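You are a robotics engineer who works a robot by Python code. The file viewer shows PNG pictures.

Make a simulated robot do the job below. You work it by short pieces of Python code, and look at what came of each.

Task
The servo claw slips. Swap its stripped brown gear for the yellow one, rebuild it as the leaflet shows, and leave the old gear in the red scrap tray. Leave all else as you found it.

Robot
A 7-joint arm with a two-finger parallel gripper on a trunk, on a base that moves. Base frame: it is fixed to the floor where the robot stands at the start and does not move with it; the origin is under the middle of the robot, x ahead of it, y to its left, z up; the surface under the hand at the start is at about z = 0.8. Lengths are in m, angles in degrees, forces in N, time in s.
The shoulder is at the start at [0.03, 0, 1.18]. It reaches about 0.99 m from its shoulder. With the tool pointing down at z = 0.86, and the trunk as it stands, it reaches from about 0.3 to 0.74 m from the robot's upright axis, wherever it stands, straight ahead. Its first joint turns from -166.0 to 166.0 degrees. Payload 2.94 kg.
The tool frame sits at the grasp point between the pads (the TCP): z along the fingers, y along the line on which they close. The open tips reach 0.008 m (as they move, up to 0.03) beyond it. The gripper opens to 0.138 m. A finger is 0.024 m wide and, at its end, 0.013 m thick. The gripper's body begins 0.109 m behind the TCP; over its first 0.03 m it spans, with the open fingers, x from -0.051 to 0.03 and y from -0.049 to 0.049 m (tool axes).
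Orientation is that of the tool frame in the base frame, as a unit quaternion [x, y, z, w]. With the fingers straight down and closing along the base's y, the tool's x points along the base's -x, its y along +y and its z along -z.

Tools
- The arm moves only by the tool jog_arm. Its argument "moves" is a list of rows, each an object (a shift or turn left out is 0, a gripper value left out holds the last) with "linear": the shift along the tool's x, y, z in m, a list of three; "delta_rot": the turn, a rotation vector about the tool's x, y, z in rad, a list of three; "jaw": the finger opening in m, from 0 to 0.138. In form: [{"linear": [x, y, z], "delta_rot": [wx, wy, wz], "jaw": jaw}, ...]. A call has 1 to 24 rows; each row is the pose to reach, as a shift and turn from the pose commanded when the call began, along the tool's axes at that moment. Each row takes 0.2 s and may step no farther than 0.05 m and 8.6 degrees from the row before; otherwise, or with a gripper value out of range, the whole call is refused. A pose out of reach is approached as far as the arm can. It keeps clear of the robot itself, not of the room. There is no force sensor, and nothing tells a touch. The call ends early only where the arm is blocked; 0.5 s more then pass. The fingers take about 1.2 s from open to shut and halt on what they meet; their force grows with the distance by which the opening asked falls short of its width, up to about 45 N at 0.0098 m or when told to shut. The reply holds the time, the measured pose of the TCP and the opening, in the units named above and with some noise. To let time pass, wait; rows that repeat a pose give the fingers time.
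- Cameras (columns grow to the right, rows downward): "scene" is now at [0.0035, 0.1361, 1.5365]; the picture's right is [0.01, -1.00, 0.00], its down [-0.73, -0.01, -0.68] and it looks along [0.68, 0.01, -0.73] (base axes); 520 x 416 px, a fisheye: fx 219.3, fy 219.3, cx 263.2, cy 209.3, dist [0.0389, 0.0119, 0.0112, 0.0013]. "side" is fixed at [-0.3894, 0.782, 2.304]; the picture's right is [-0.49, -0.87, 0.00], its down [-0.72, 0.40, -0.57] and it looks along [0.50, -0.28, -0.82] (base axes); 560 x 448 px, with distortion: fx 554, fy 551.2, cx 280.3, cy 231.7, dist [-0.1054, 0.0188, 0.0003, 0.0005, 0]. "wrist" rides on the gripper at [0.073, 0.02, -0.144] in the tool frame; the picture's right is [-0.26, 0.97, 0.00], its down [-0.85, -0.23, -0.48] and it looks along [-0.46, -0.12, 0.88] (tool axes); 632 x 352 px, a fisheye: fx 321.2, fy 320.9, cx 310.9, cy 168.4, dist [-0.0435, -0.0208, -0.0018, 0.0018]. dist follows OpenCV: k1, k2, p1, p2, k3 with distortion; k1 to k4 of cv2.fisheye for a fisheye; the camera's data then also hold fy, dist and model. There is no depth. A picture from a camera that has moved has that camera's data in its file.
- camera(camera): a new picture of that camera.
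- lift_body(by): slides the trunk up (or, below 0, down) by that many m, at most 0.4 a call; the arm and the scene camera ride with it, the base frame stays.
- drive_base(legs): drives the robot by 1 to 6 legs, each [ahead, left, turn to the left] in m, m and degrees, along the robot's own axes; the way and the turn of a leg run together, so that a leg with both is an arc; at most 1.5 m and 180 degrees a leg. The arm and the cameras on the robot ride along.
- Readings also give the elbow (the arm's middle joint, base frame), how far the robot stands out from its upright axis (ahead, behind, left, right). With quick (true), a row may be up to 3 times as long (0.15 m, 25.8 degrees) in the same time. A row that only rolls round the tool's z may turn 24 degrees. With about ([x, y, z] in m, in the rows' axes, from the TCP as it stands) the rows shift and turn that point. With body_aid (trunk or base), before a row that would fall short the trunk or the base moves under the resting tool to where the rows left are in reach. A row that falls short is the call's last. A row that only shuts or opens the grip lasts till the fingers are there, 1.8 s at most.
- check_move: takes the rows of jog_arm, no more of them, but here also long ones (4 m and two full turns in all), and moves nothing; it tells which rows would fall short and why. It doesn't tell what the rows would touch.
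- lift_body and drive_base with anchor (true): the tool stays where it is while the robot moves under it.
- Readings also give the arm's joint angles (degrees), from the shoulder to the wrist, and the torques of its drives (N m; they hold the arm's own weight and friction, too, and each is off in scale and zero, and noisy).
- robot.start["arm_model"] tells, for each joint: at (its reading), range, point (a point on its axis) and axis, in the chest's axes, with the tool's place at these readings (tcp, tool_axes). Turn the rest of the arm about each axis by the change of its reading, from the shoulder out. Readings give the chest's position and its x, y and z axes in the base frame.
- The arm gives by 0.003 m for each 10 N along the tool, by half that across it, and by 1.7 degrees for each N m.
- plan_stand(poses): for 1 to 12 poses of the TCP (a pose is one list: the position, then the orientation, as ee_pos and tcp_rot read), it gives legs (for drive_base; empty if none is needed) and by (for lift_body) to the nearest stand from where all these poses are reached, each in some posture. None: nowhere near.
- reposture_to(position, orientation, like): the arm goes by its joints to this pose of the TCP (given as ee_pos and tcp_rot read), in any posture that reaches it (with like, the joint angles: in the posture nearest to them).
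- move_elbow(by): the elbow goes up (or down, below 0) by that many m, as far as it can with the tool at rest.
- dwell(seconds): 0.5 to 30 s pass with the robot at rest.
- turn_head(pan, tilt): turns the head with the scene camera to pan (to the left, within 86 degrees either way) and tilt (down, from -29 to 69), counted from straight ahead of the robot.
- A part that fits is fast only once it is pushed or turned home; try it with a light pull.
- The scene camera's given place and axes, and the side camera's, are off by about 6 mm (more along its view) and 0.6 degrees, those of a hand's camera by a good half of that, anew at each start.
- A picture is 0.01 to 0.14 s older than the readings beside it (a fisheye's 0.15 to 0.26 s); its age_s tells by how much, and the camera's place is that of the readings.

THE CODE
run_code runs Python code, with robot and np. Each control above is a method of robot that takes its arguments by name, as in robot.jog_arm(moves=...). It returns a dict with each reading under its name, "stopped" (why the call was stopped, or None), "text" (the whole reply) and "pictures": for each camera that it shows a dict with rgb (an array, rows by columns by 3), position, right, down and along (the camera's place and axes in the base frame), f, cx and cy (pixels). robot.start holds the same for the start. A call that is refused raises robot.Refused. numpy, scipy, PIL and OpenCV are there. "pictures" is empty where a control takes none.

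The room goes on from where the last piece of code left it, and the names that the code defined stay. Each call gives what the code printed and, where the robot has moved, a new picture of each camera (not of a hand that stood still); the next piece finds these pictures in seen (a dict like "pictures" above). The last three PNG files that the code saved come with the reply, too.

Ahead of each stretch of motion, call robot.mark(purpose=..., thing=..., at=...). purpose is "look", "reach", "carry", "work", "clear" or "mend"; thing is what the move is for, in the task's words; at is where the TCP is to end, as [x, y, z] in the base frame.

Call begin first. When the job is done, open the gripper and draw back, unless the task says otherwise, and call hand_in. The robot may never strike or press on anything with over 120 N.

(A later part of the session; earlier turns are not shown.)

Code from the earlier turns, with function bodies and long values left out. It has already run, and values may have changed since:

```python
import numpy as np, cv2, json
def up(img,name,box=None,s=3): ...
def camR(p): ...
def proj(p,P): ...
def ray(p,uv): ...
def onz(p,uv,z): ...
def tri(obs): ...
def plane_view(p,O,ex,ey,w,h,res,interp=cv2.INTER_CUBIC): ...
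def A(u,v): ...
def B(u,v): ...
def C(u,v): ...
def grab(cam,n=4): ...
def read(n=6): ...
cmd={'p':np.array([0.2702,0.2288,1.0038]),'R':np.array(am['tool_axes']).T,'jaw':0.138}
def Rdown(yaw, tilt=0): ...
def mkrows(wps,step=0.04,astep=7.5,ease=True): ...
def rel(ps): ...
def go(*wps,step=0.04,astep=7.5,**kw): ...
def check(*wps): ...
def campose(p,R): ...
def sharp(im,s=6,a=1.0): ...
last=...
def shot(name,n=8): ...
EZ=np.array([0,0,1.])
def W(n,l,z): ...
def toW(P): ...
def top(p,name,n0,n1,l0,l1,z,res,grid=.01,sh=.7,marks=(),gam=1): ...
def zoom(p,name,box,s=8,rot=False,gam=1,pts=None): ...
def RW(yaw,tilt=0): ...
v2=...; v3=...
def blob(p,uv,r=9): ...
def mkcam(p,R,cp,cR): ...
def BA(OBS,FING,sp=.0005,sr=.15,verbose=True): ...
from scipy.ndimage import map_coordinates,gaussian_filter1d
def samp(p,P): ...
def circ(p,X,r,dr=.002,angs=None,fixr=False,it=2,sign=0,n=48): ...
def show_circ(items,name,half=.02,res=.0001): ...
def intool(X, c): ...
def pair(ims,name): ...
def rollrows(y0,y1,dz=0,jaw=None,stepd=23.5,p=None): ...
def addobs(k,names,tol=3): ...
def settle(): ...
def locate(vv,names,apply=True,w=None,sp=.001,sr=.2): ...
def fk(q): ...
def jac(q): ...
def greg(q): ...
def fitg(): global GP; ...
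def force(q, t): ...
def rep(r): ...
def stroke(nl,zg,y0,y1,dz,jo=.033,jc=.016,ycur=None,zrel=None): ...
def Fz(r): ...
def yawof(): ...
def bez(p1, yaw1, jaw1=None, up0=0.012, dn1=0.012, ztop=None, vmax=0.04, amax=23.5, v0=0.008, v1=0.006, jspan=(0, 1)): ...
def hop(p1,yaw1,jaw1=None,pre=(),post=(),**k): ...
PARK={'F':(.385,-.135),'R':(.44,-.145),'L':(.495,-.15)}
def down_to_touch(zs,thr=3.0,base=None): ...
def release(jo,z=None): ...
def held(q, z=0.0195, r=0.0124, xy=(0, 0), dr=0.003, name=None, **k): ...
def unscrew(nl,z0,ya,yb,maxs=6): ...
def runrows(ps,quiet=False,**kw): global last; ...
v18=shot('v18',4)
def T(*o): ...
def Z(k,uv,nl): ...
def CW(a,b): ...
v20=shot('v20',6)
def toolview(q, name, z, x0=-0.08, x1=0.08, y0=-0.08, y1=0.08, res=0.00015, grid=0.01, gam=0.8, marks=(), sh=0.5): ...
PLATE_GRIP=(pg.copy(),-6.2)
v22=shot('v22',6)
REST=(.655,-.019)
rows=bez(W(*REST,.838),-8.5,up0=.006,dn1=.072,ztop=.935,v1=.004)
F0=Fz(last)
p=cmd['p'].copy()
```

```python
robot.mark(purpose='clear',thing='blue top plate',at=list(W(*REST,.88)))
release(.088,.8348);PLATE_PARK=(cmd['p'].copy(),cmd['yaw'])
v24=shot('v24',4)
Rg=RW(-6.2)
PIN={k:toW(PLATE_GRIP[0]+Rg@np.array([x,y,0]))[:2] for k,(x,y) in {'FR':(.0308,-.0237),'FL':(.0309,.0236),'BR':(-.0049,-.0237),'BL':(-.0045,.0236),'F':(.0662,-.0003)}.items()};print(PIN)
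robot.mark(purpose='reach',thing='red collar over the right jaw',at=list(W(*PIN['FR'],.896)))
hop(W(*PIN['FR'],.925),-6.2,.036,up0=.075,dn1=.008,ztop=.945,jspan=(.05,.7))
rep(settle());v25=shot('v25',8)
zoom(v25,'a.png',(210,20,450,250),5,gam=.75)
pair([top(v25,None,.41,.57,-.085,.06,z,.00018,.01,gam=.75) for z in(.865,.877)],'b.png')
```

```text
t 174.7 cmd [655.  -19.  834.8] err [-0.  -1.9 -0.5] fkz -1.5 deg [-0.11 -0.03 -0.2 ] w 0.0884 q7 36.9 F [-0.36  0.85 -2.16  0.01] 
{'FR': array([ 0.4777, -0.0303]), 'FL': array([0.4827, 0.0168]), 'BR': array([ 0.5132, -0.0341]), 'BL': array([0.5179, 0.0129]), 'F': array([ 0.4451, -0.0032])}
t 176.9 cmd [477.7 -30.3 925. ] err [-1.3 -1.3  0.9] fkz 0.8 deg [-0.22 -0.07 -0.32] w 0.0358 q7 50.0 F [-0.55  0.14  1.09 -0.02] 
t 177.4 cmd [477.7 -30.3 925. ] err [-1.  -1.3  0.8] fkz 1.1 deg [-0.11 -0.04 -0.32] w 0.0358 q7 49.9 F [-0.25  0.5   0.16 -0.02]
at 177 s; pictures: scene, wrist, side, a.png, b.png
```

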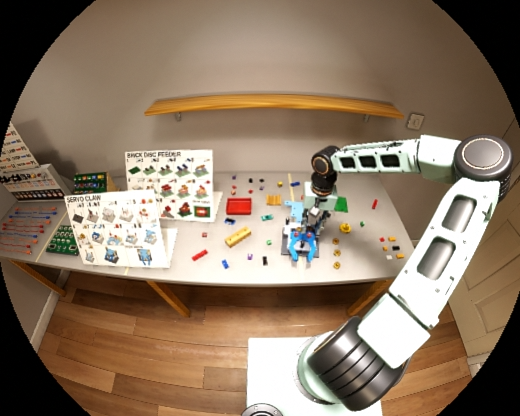

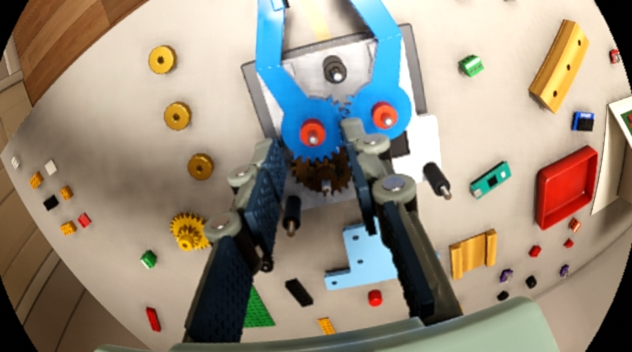

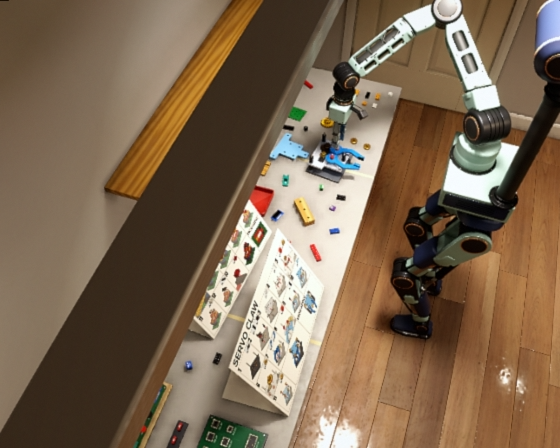

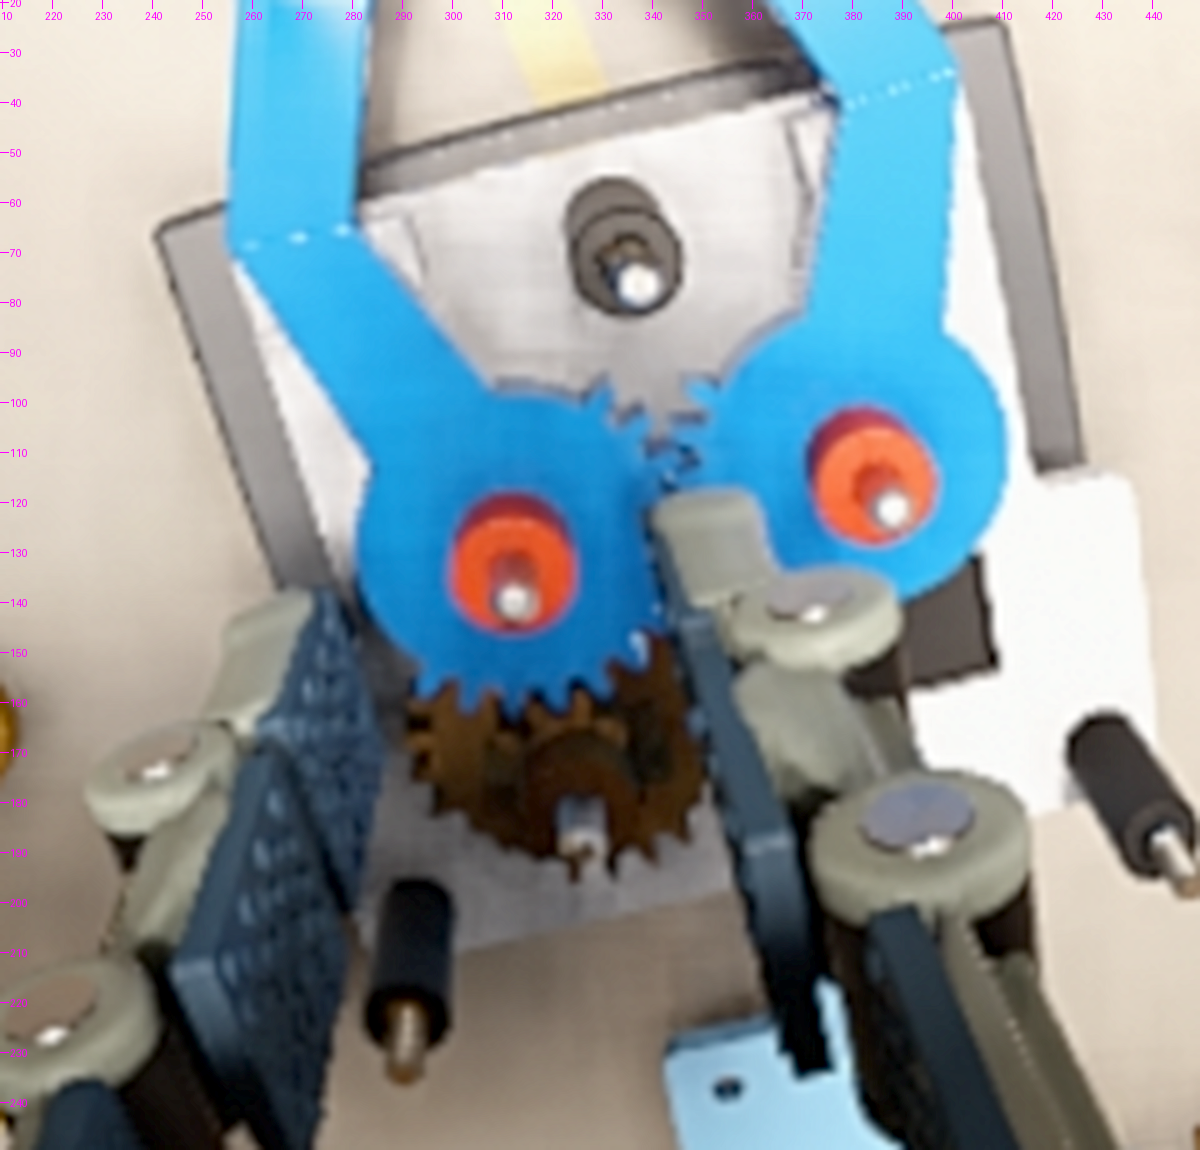

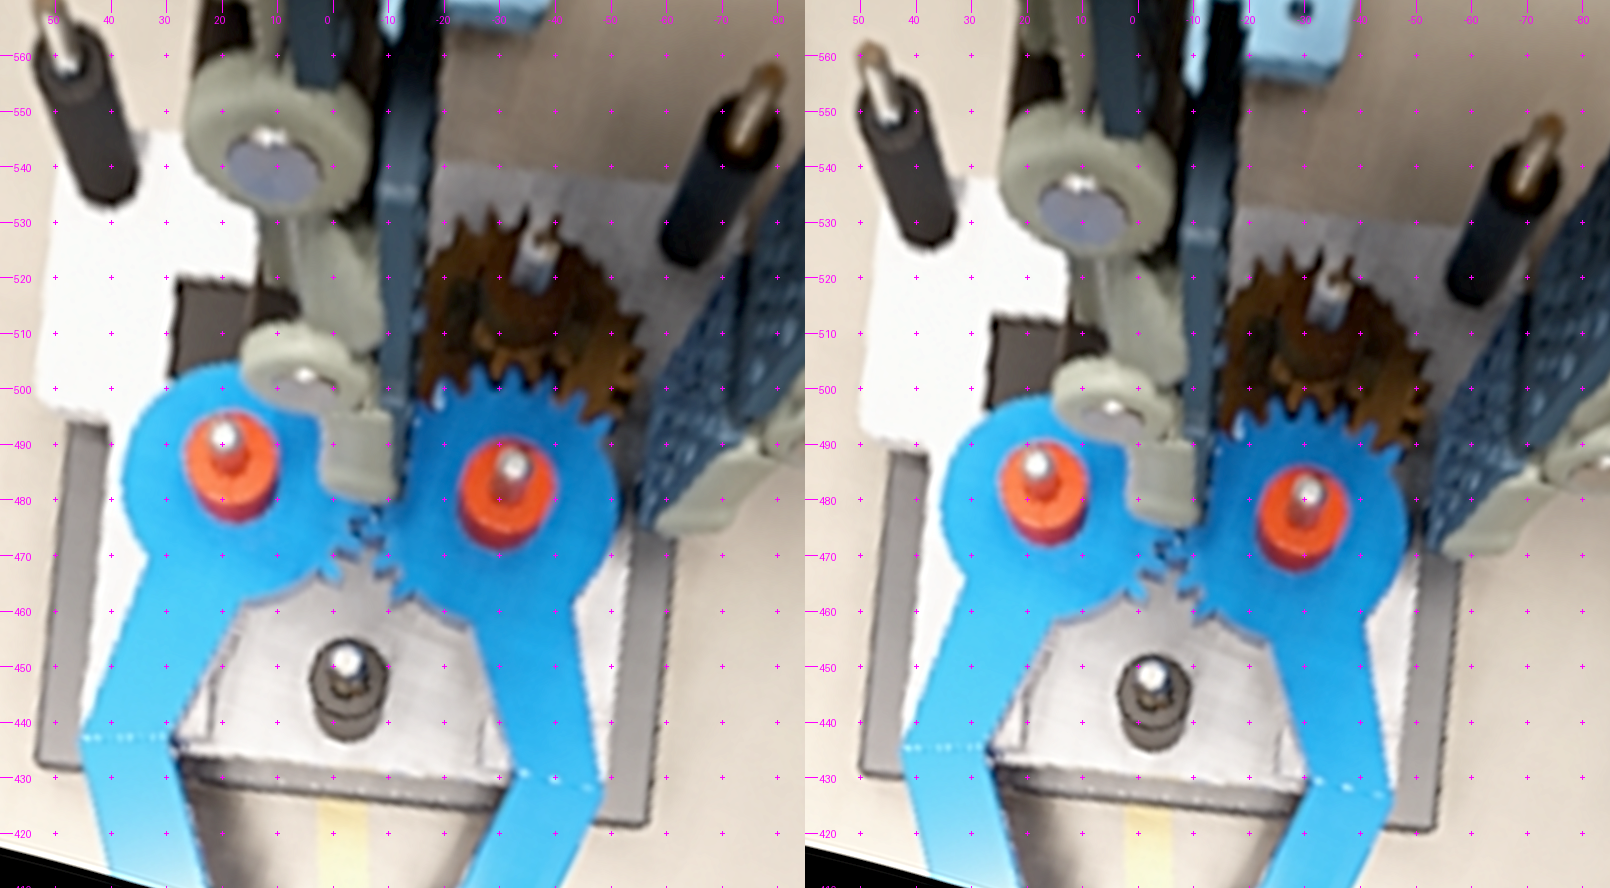

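```python
d=held(v25,.925-.876,.0082,dr=.002)
pg=cmd['p']+cmd['R']@d;pg[2]=.8957;print(toW(pg))
runrows([(pg+EZ*.012,cmd['R'],.032),(pg+EZ*.003,cmd['R'],.03),(pg,cmd['R'],.03),(pg,cmd['R'],.03),(pg,cmd['R'],.03)])
v26=shot('v26',6)
d=held(v26,.8957-.876,.0082,dr=.002,name='a.png')
```

```text
tool x,y mm -1.03 0.48 r 8.48 fit 0.14
[ 0.4788 -0.0299  0.8957]
t 178.4 cmd [478.8 -29.9 895.7] err [-0.2 -1.4 -0.3] fkz 1.1 deg [-0.07 -0.14 -0.07] w 0.0302 q7 51.8 F [-0.12  0.35 -0.36  0.01] 
tool x,y mm 0.89 -0.66 r 8.38 fit 0.16
at 178 s; pictures: scene, wrist, side, a.png
```

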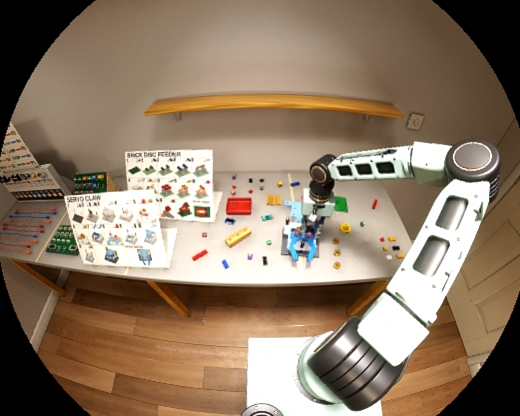

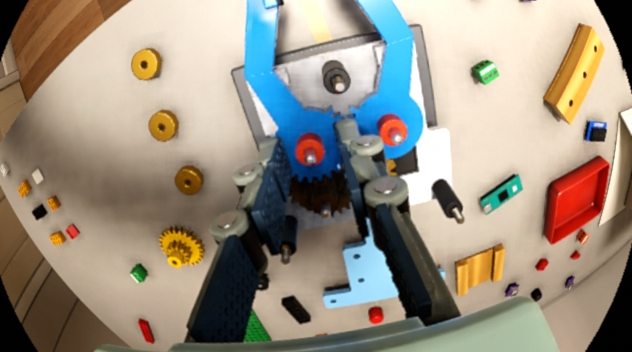

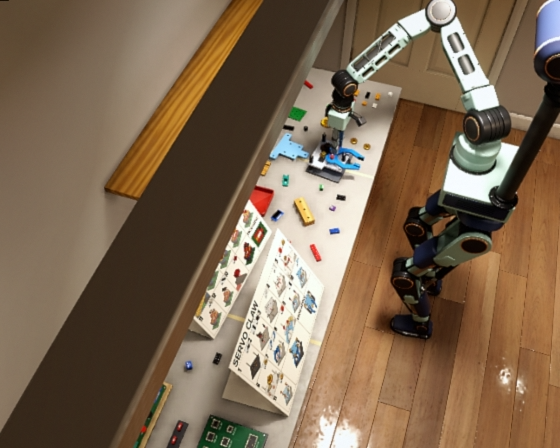

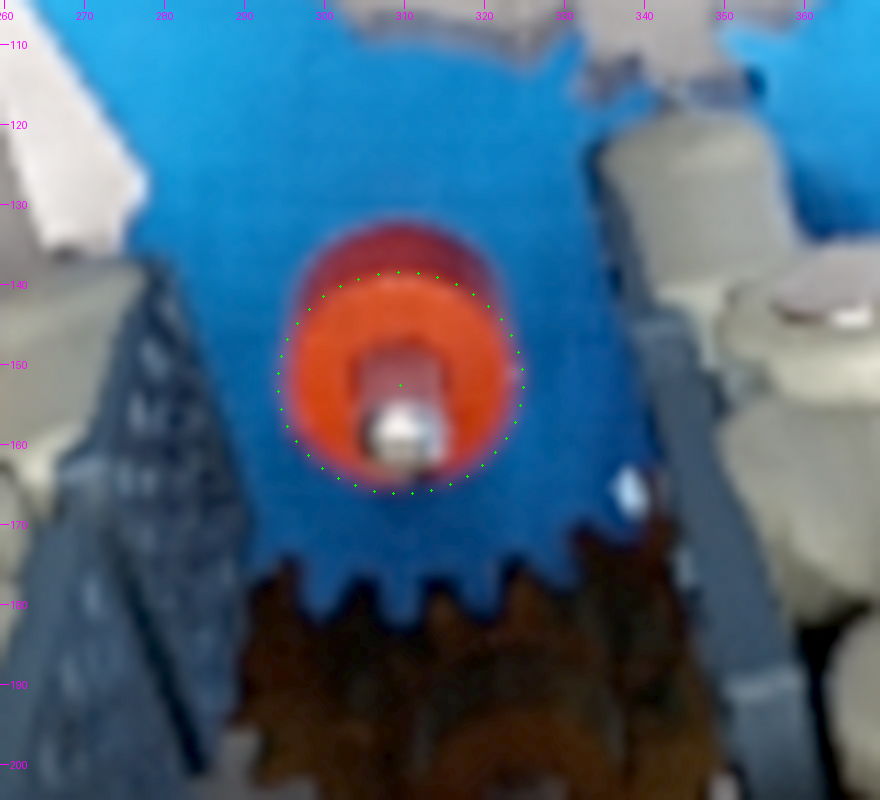

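```python
pg=cmd['p']+cmd['R']@np.array([.0007,-.0006,0]);Rg=cmd['R']
runrows([(pg,Rg,.024),(pg,Rg,.009)])
v27=shot('v27',6);COLLAR_GRIP=pg.copy()
robot.mark(purpose='carry',thing='red collar',at=list(W(.38,-.2,.83)))
r=runrows([(pg+EZ*z,Rg,.009) for z in(.002,.004)])
if Fz(r)>-5: r=runrows([(pg+EZ*z,Rg,.009) for z in(.009,.016,.023,.023,.023)])
v28=shot('v28',6)
pair([zoom(q,None,(265,110,365,200),8,gam=.7) for q in(v27,v28)],'a.png')
held(v27,.0197,.0082,dr=.002);held(v28,.0197,.0082,dr=.002)
```

```text
t 180.0 cmd [478.1 -30.4 895.7] err [ 0.5 -1.5 -0.2] fkz 0.6 deg [-0.07 -0.14 -0.07] w 0.0158 q7 51.6 F [ 0.    0.56  0.44 -0.03] 
t 180.9 cmd [478.1 -30.4 899.7] err [-1.  -1.7  0.3] fkz 0.2 deg [-0.07 -0.14 -0.07] w 0.0158 q7 51.3 F [ 0.45  0.36 -1.43 -0.04] 
t 181.9 cmd [478.1 -30.4 918.7] err [-0.6 -1.6 -0.4] fkz 0.0 deg [-0.07 -0.14 -0.07] w 0.0158 q7 49.8 F [ 0.41  0.27  0.38 -0.06] 
tool x,y mm 0.96 -0.37 r 7.82 fit 0.28
tool x,y mm 0.85 -0.09 r 8.06 fit 0.24
at 182 s; pictures: scene, wrist, side, a.png
```

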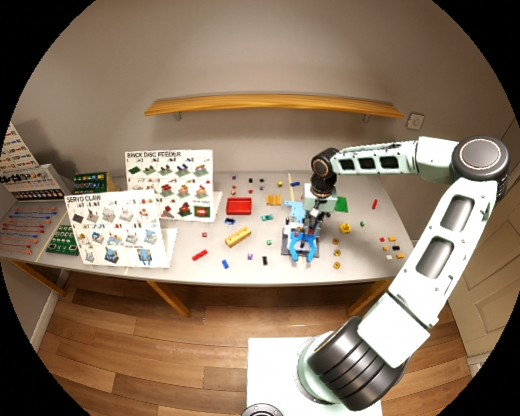

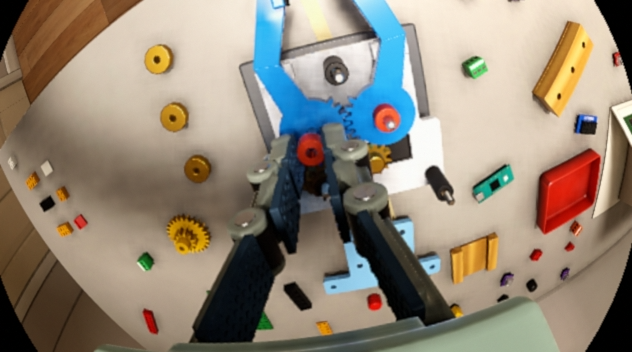

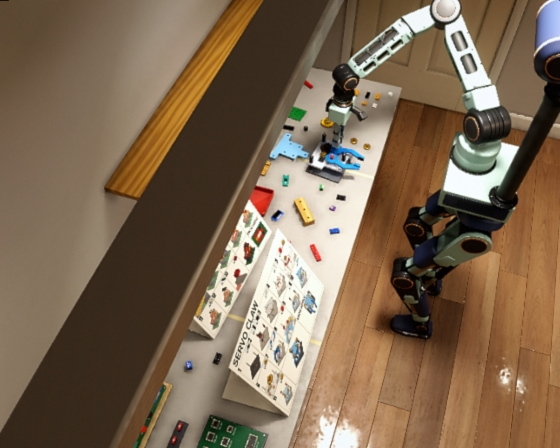

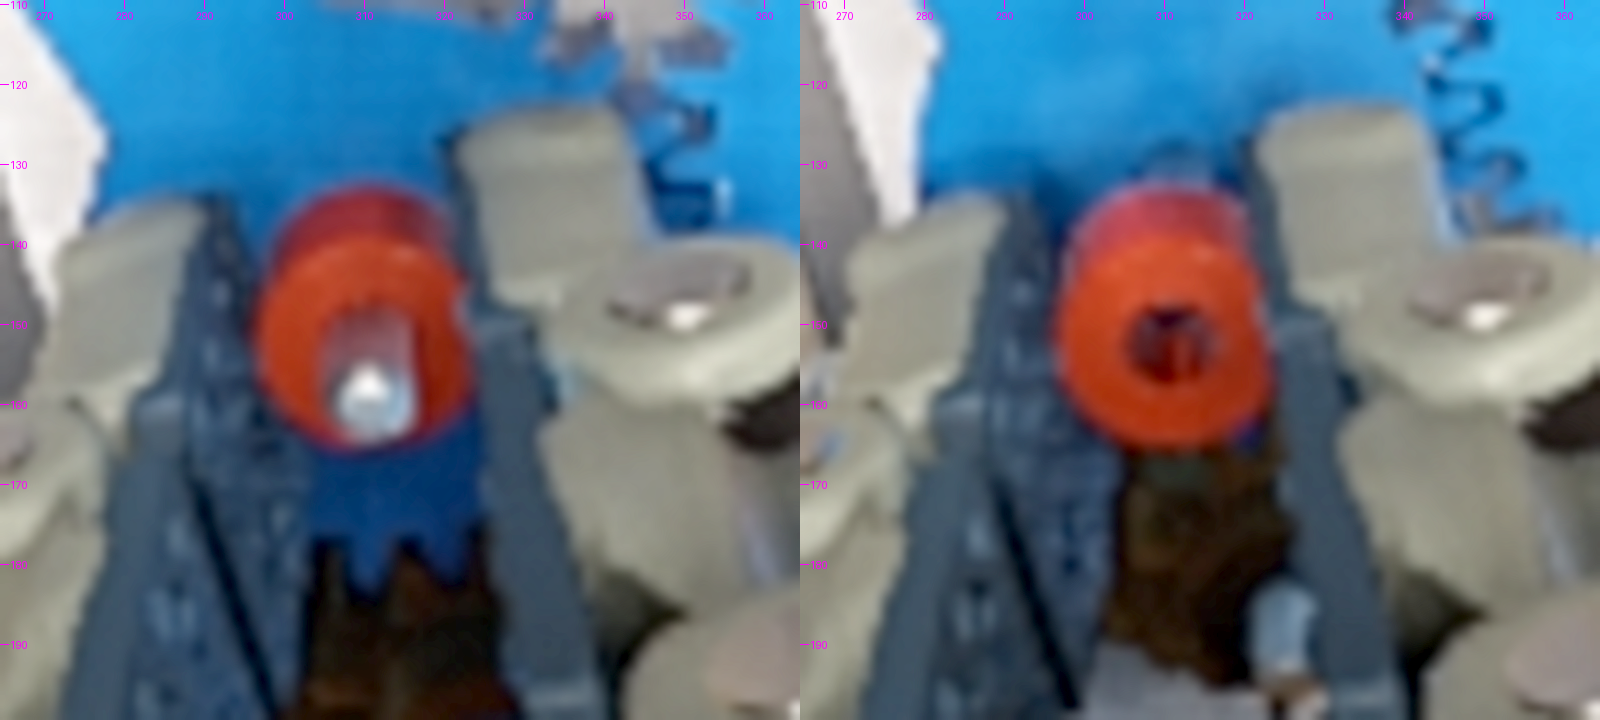

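```python
PARK['C']=(.41,-.195)
robot.mark(purpose='carry',thing='red collar',at=list(W(*PARK['C'],.83)))
hop(W(*PARK['C'],.832),-6.2,up0=.004,dn1=.075,ztop=.935,v1=.003)
F0=Fz(last);z0=last['ee_pos'][2]
def touch(zs,lim=.0009):
    # step down until the hand stays behind its aim
    e0=last['ee_pos'][2]-cmd['p'][2];F0=Fz(last)
    for z in zs:
        p=cmd['p'].copy();p[2]=z;r=runrows([(p,cmd['R'],cmd['jaw'])])
        if r['ee_pos'][2]-z-e0>lim or Fz(r)-F0>4: return z+max(0,r['ee_pos'][2]-z-e0)
    return None
zt_=touch([.8295,.828]);print(zt_)
```

```text
t 184.4 cmd [ 410. -195.  832.] err [-1.2 -1.6  2. ] fkz 1.2 deg [-0.18 -0.18 -0.07] w 0.0158 q7 35.5 F [ 0.6   0.09 -1.83 -0.07] 
t 185.0 cmd [ 410.  -195.   829.5] err [-1.4 -0.8  0.5] fkz 1.1 deg [-0.07 -0.14 -0.07] w 0.0158 q7 35.6 F [-0.06  0.63  0.59  0.01] 
t 185.3 cmd [ 410. -195.  828.] err [-0.6 -1.1  1.6] fkz 1.1 deg [-0.07 -0.14 -0.07] w 0.0158 q7 35.7 F [-1.64  0.15  4.67 -0.  ] 
0.828
at 185 s; pictures: scene, wrist, side
```

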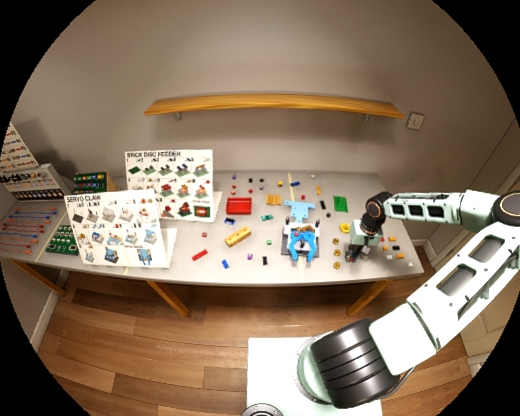

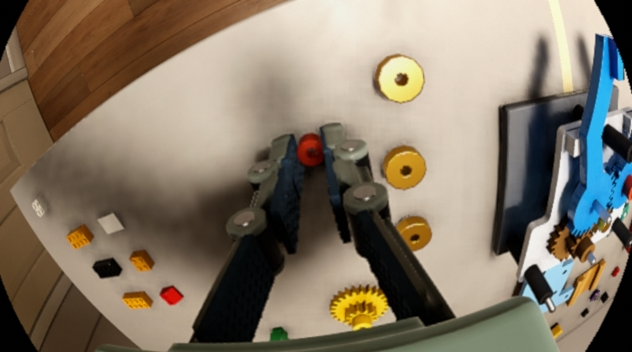

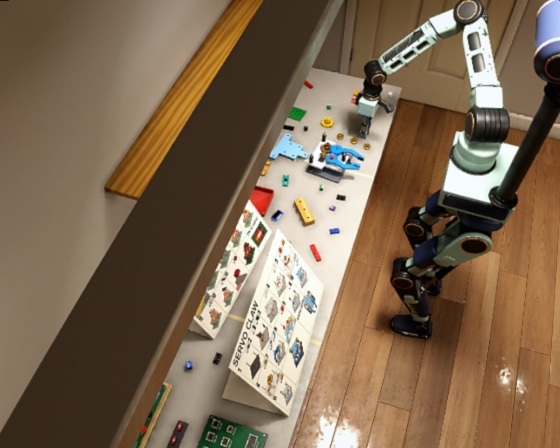

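```python
robot.mark(purpose='clear',thing='red collar',at=list(W(*PARK['C'],.87)))
release(.03,.829)
v29=shot('v29',6)
pair([top(q,None,.37,.51,-.065,.06,.865,.00014,.01,gam=.8) for q in(v3,v26)],'a.png')
pair([top(q,None,.37,.51,-.065,.06,.865,.00014,.01,gam=.8) for q in(v2,v28)],'b.png')
zoom(v29,'c.png',(490,25,632,320),5,gam=.7)
```

```text
t 186.0 cmd [ 410. -195.  829.] err [-1.6 -1.3 -0.3] fkz 1.0 deg [-0.07 -0.14 -0.07] w 0.0296 q7 35.6 F [ 0.16  0.23  1.23 -0.02]
at 186 s; pictures: scene, wrist, side, a.png, b.png, c.png
```

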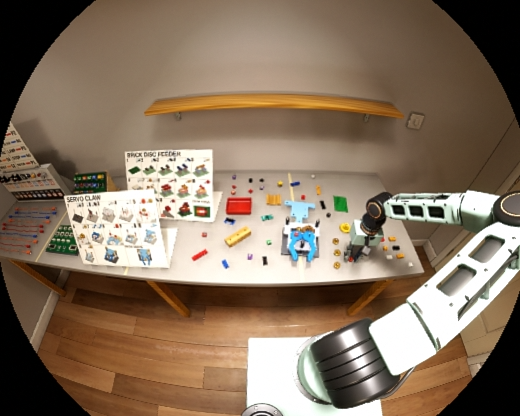

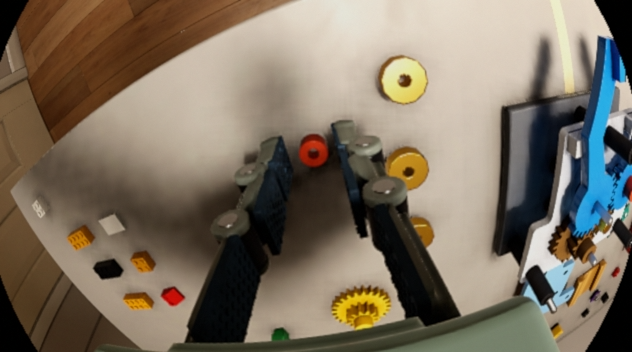

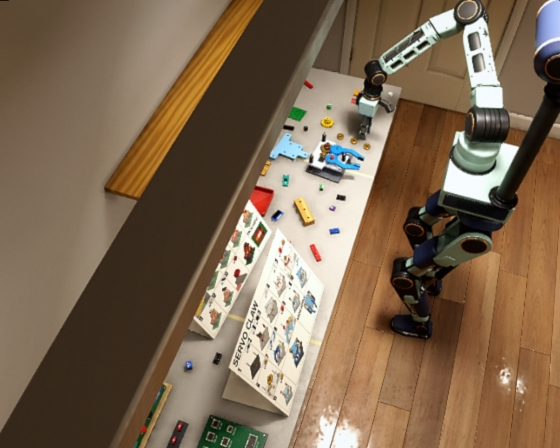

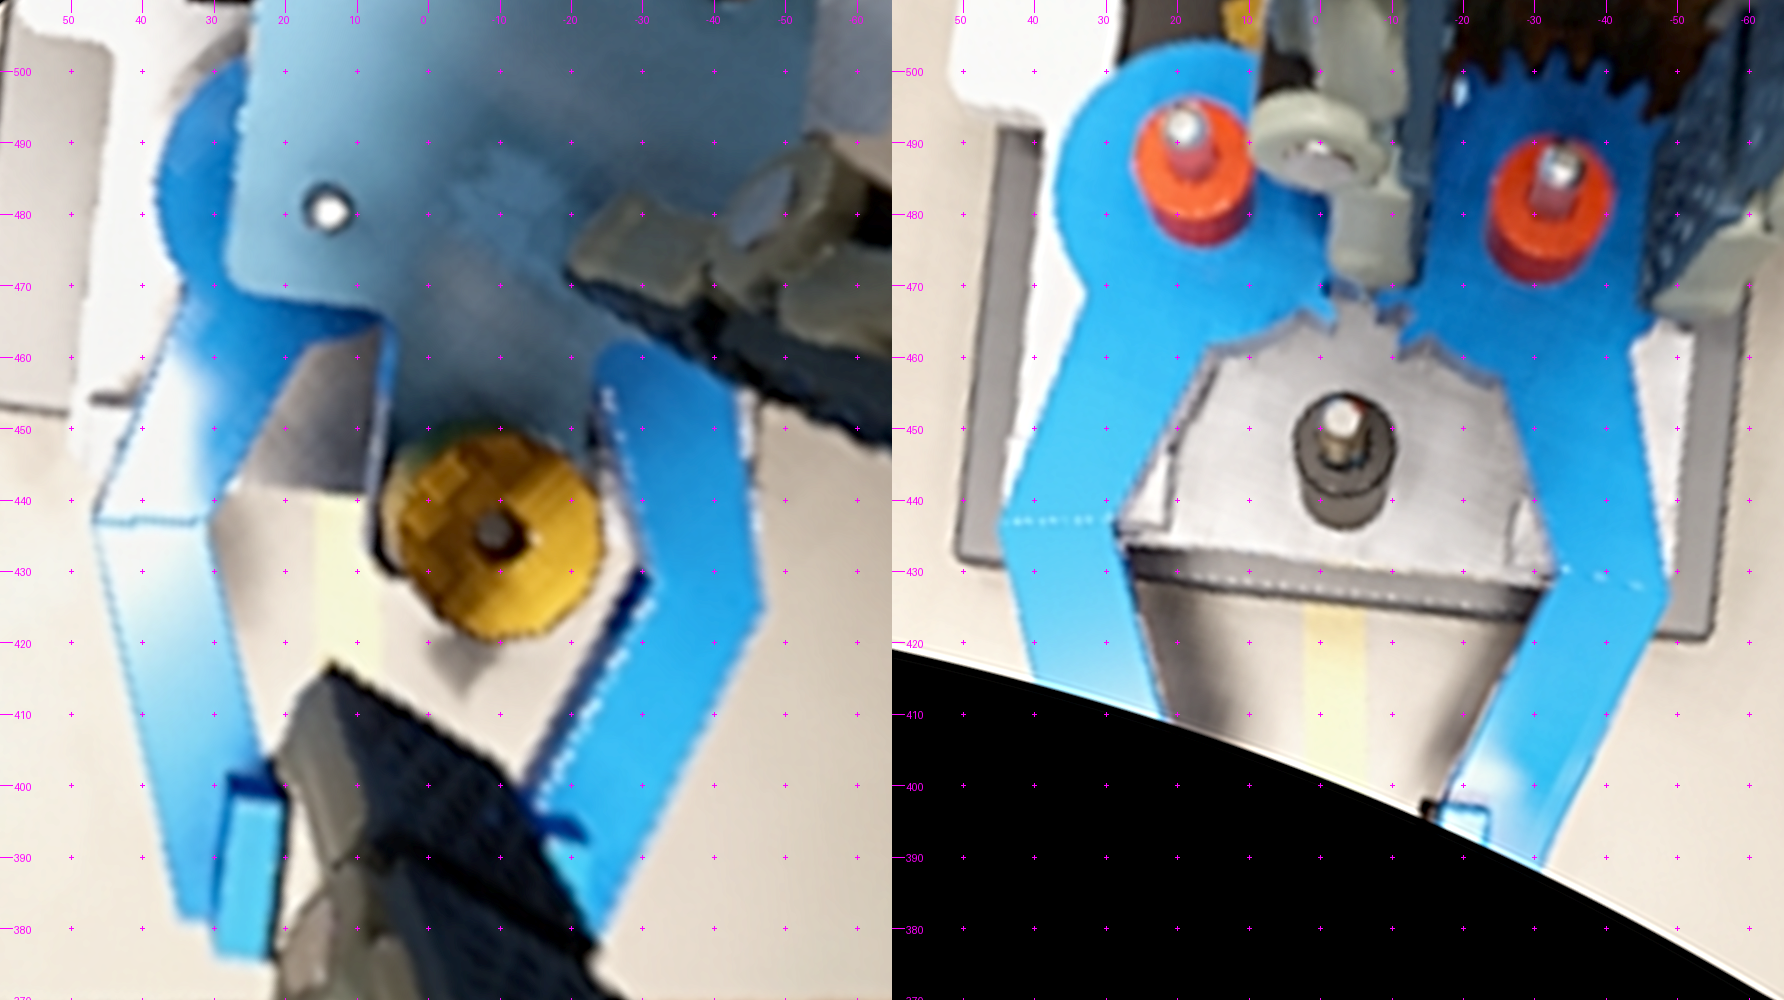

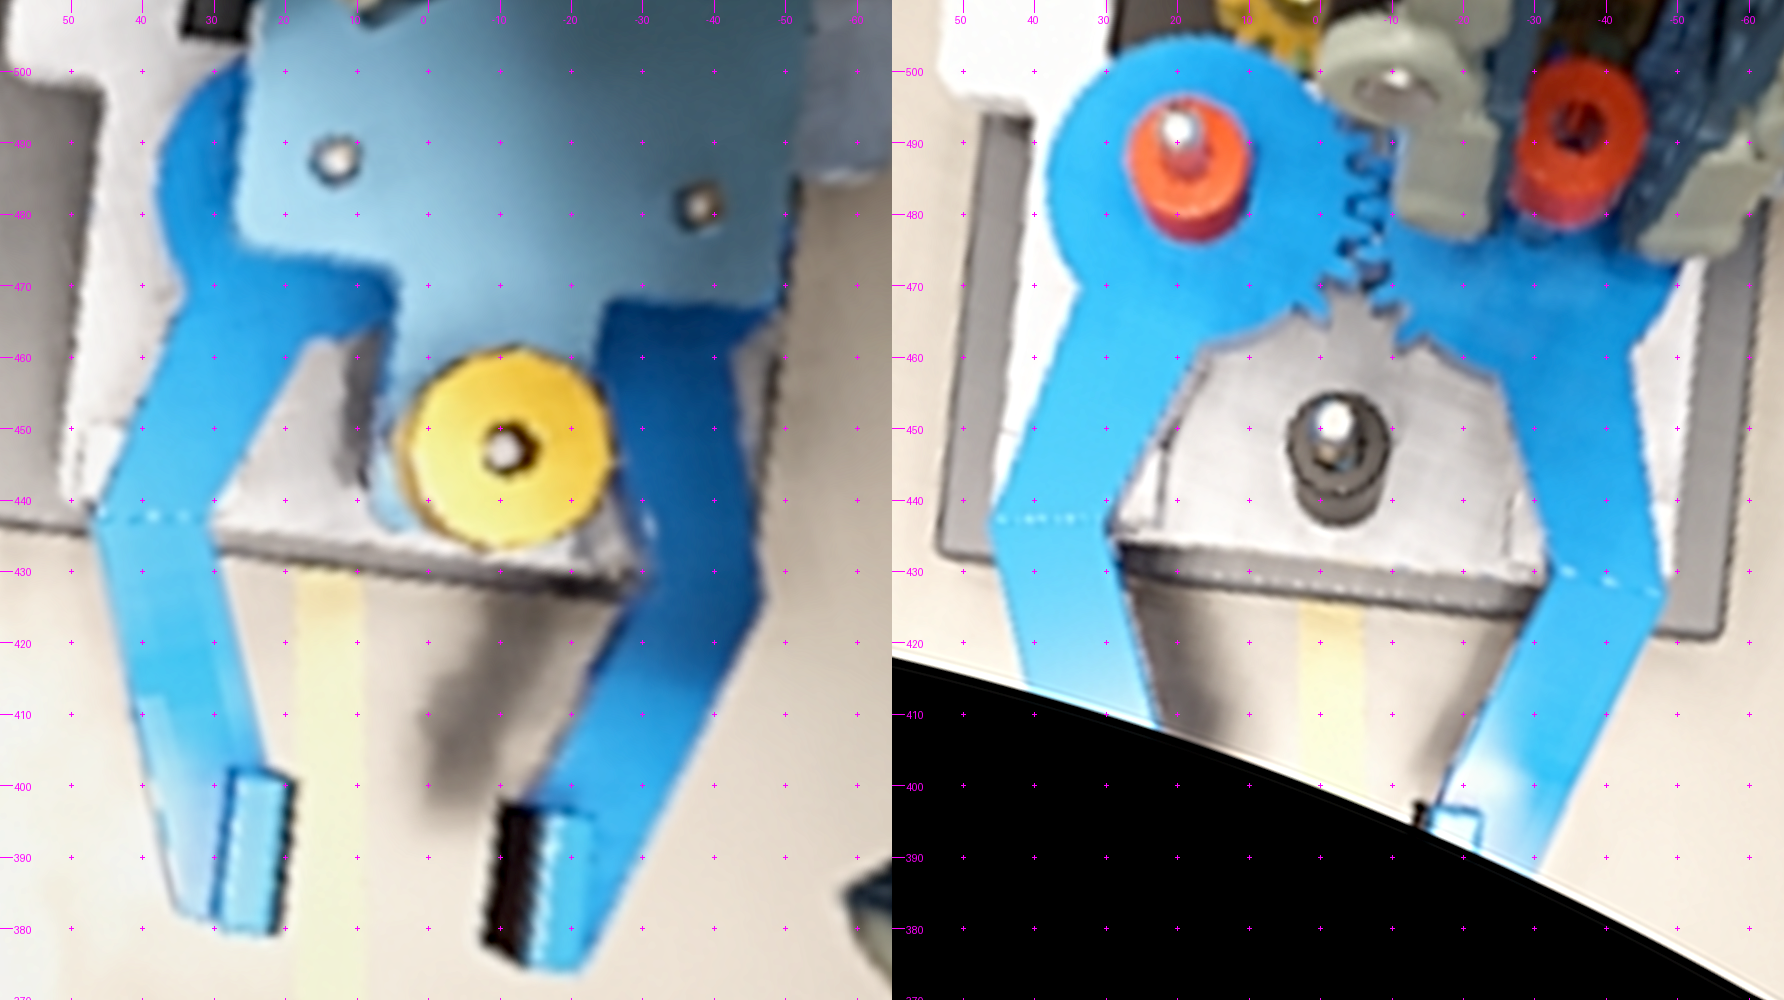

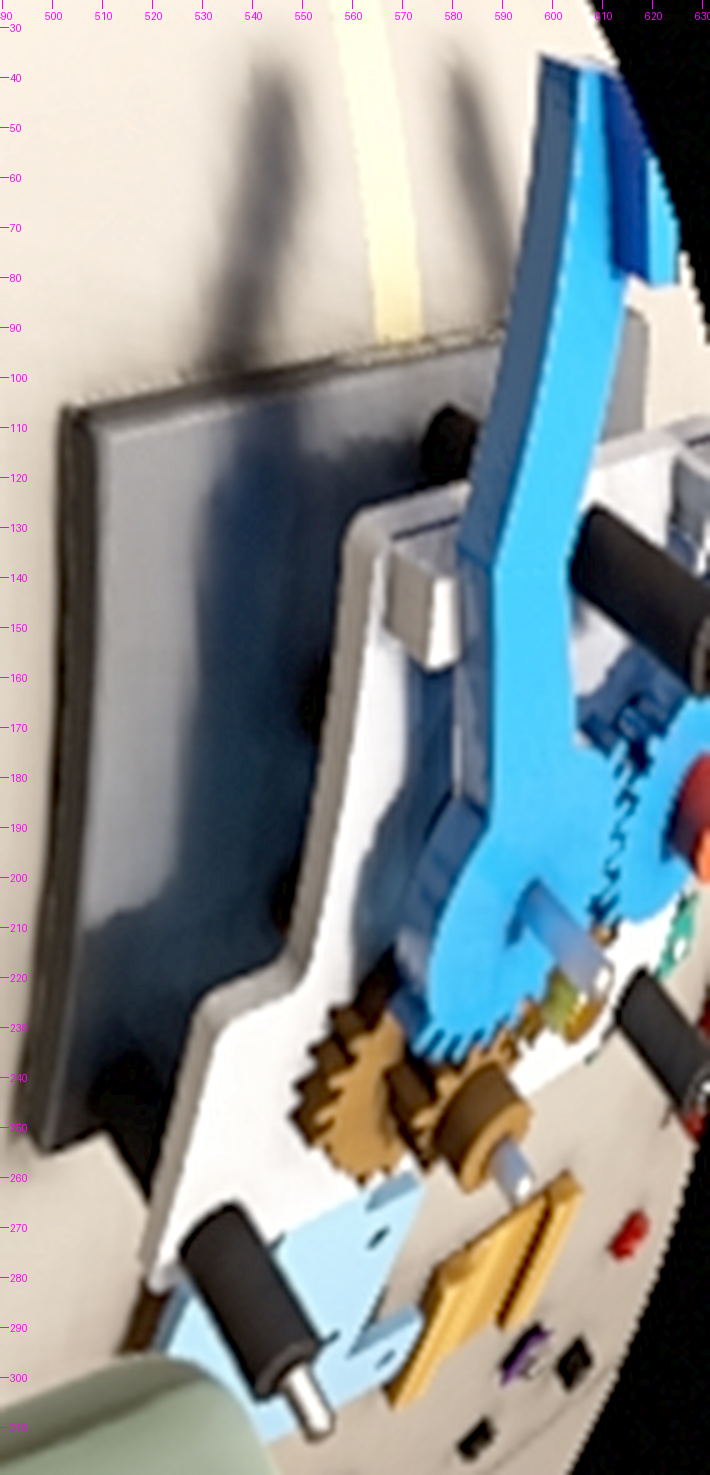

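```python
JG=np.array([.412,-.0327]);JY=154.6
robot.mark(purpose='reach',thing='right blue jaw',at=list(W(*JG,.8855)))
rows=bez(W(*JG,.903),JY,.027,up0=.03,dn1=.024,ztop=.945)
print(np.round([list(toW(p)*1e3) for p,R,j in rows[::2]]).tolist())
hop(W(*JG,.903),JY,.027,up0=.03,dn1=.024,ztop=.945)
rep(settle());v30=shot('v30',8)
toolview(v30,'a.png',.903-.865,-.05,.12,-.11,.04,res=.00014)
```

```text
[[410.0, -195.0, 844.0], [410.0, -193.0, 878.0], [410.0, -182.0, 901.0], [410.0, -165.0, 918.0], [411.0, -144.0, 929.0], [411.0, -120.0, 937.0], [411.0, -95.0, 940.0], [412.0, -72.0, 940.0], [412.0, -53.0, 938.0], [412.0, -39.0, 934.0], [412.0, -33.0, 928.0], [412.0, -33.0, 903.0]]
t 191.2 cmd [412.  -32.7 903. ] err [-0.6 -1.9  1.2] fkz 1.0 deg [ 0.    0.   -0.19] w 0.0284 q7 -97.4 F [ 0.17 -0.    0.52 -0.  ] 
t 191.7 cmd [412.  -32.7 903. ] err [-0.6 -1.8  1.3] fkz 1.0 deg [ 0.    0.   -0.19] w 0.0284 q7 -97.3 F [ 0.24  0.17  0.11 -0.05]
at 192 s; pictures: scene, wrist, side, a.png
```

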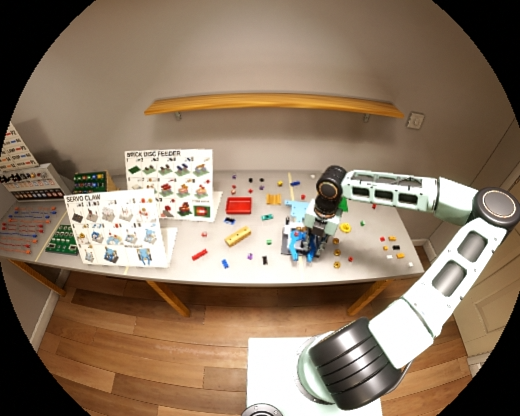

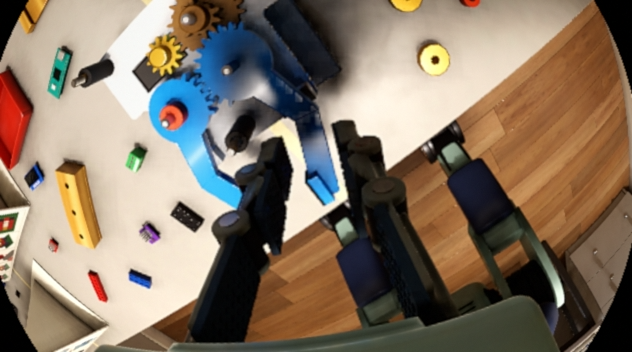

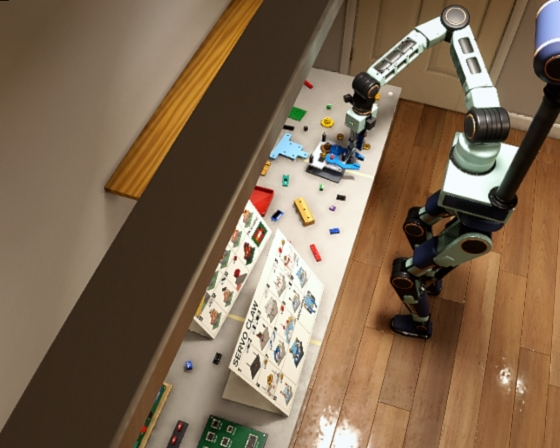

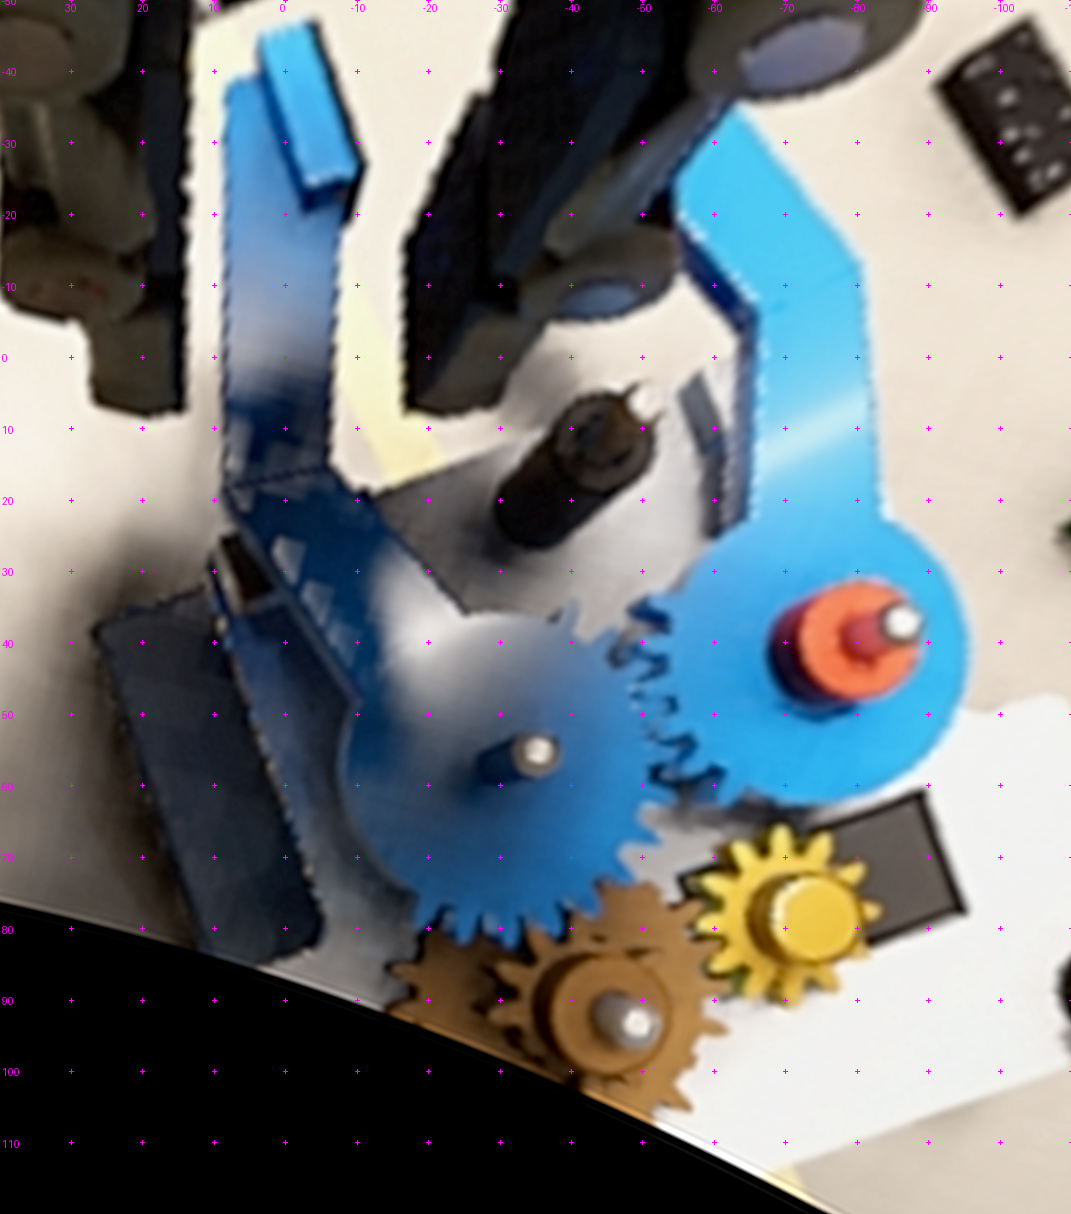

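```python
def toolcam(q):
    c=campose(np.zeros(3),np.diag([-1.,1,-1]));c['rgb']=q['rgb'];return c
def t2c(x,y,z): return np.array([-x,y,-z])
def edge_y(q,z,xs,y0,w=.003):
    c=toolcam(q);ys=np.linspace(y0-w,y0+w,61);out=[]
    for x in xs:
        I=samp(c,np.array([[t2c(x+dx,y,z) for y in ys] for dx in(-.001,0,.001)])).mean(0)
        g=np.linalg.norm(gaussian_filter1d(I,2,axis=0,order=1),axis=1);k=g.argmax();m=g>g[k]*.6;m&=abs(np.arange(61)-k)<10;out.append((g[m]*ys[m]).sum()/g[m].sum())
    out=np.array(out);k=np.polyfit(xs,out,1);print('y0 %.2f slope %.2f deg'%(k[1]*1e3,np.degrees(k[0])),(out*1e3).round(1));return k
edge_y(v30,.038,np.linspace(-.034,.014,9),.0085);edge_y(v30,.038,np.linspace(-.014,.013,7),-.0067)
def tip(q,z,xy,r=.0016,sign=-1,dr=.0014,it=4):
    X,rr,e=circ(toolcam(q),t2c(xy[0],xy[1],z),r,dr,it=it,sign=sign,fixr=True);return np.array([-X[0],X[1]])
def pix2tool(q,uv,z):
    X=onz(toolcam(q),uv,-z)[0];return np.array([-X[0],X[1]])
def tool2pix(x,y,z): return proj(campose(np.zeros(3),np.diag([-1.,1,-1])),t2c(x,y,z))[0]
def bright(q,uv,r=3):
    u,w=uv
    for _ in range(3):
        iu,iw=int(round(u)),int(round(w));im=q['rgb'][iw-r:iw+r+1,iu-r:iu+r+1].astype(float).min(2);m=np.clip(im-(im.max()*.5+np.median(im)*.5),0,None);Y,X=np.mgrid[-r:r+1,-r:r+1];u=iu+(m*X).sum()/m.sum();w=iw+(m*Y).sum()/m.sum()
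    return np.array([u,w])
for nm,xy in{'FR':(.055,-.0352),'FL':(.037,-.0862),'BR':(.0933,-.0492),'F':(.006,-.0505)}.items():
    uv=bright(v30,tool2pix(*xy,.038),4);z=.889 if nm=='F' else .8845
    print(nm,uv,pix2tool(v30,uv,.903-z)*1e3,toW(onz(v30,uv,z))[0]*1e3,PIN[nm]*1e3)
```

```text
y0 9.12 slope 0.58 deg [8.6 8.9 8.9 9.  9.1 9.2 9.2 9.  9.2]
y0 -6.98 slope 2.67 deg [-7.5 -7.5 -7.2 -7.  -6.7 -6.6 -6.4]
FR [225.7605  70.9498] [ 57.1216 -29.514 ] [476.2595 -30.5404 884.5   ] [477.7409 -30.2649]
FL [164.4027 123.7478] [ 40.948 -74.835] [481.0891  17.337  884.5   ] [482.7499  16.7693]
BR [185.1897  19.4479] [ 90.982 -41.704] [512.0755 -34.0526 884.5   ] [513.2321 -34.1204]
F [230.7083 152.25  ] [ 14.9782 -40.9392] [443.0906  -2.1429 889.    ] [445.0752  -3.1786]
at 192 s; pictures: none, as the robot has not moved
```

```python
pg=cmd['p']+cmd['R']@np.array([-.0012,.0010,0]);pg[2]=.8853;JY=153.3;cmd['yaw']=JY;Rg=RW(JY)
runrows([(pg+EZ*.008,Rg,.027),(pg+EZ*.002,Rg,.027),(pg,Rg,.027),(pg,Rg,.027),(pg,Rg,.027)])
v31=shot('v31',8)
edge_y(v31,.0203,np.linspace(-.034,.014,9),.008);edge_y(v31,.0203,np.linspace(-.014,.013,7),-.0077)
toolview(v31,'a.png',.0203,-.05,.11,-.11,.04,res=.00014)
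```

```text
t 192.7 cmd [410.5 -33.1 885.3] err [ 0.3 -0.6 -0.6] fkz 0.1 deg [-0.11 -0.02  0.07] w 0.0284 q7 -95.1 F [ 0.47  0.12 -1.38 -0.03] 
y0 8.53 slope -0.70 deg [8.8 8.8 8.9 8.8 8.7 8.6 8.6 8.3 8.3]
y0 -7.37 slope 1.29 deg [-7.7 -7.7 -7.5 -7.3 -7.2 -7.2 -7.1]
at 193 s; pictures: scene, wrist, side, a.png
```

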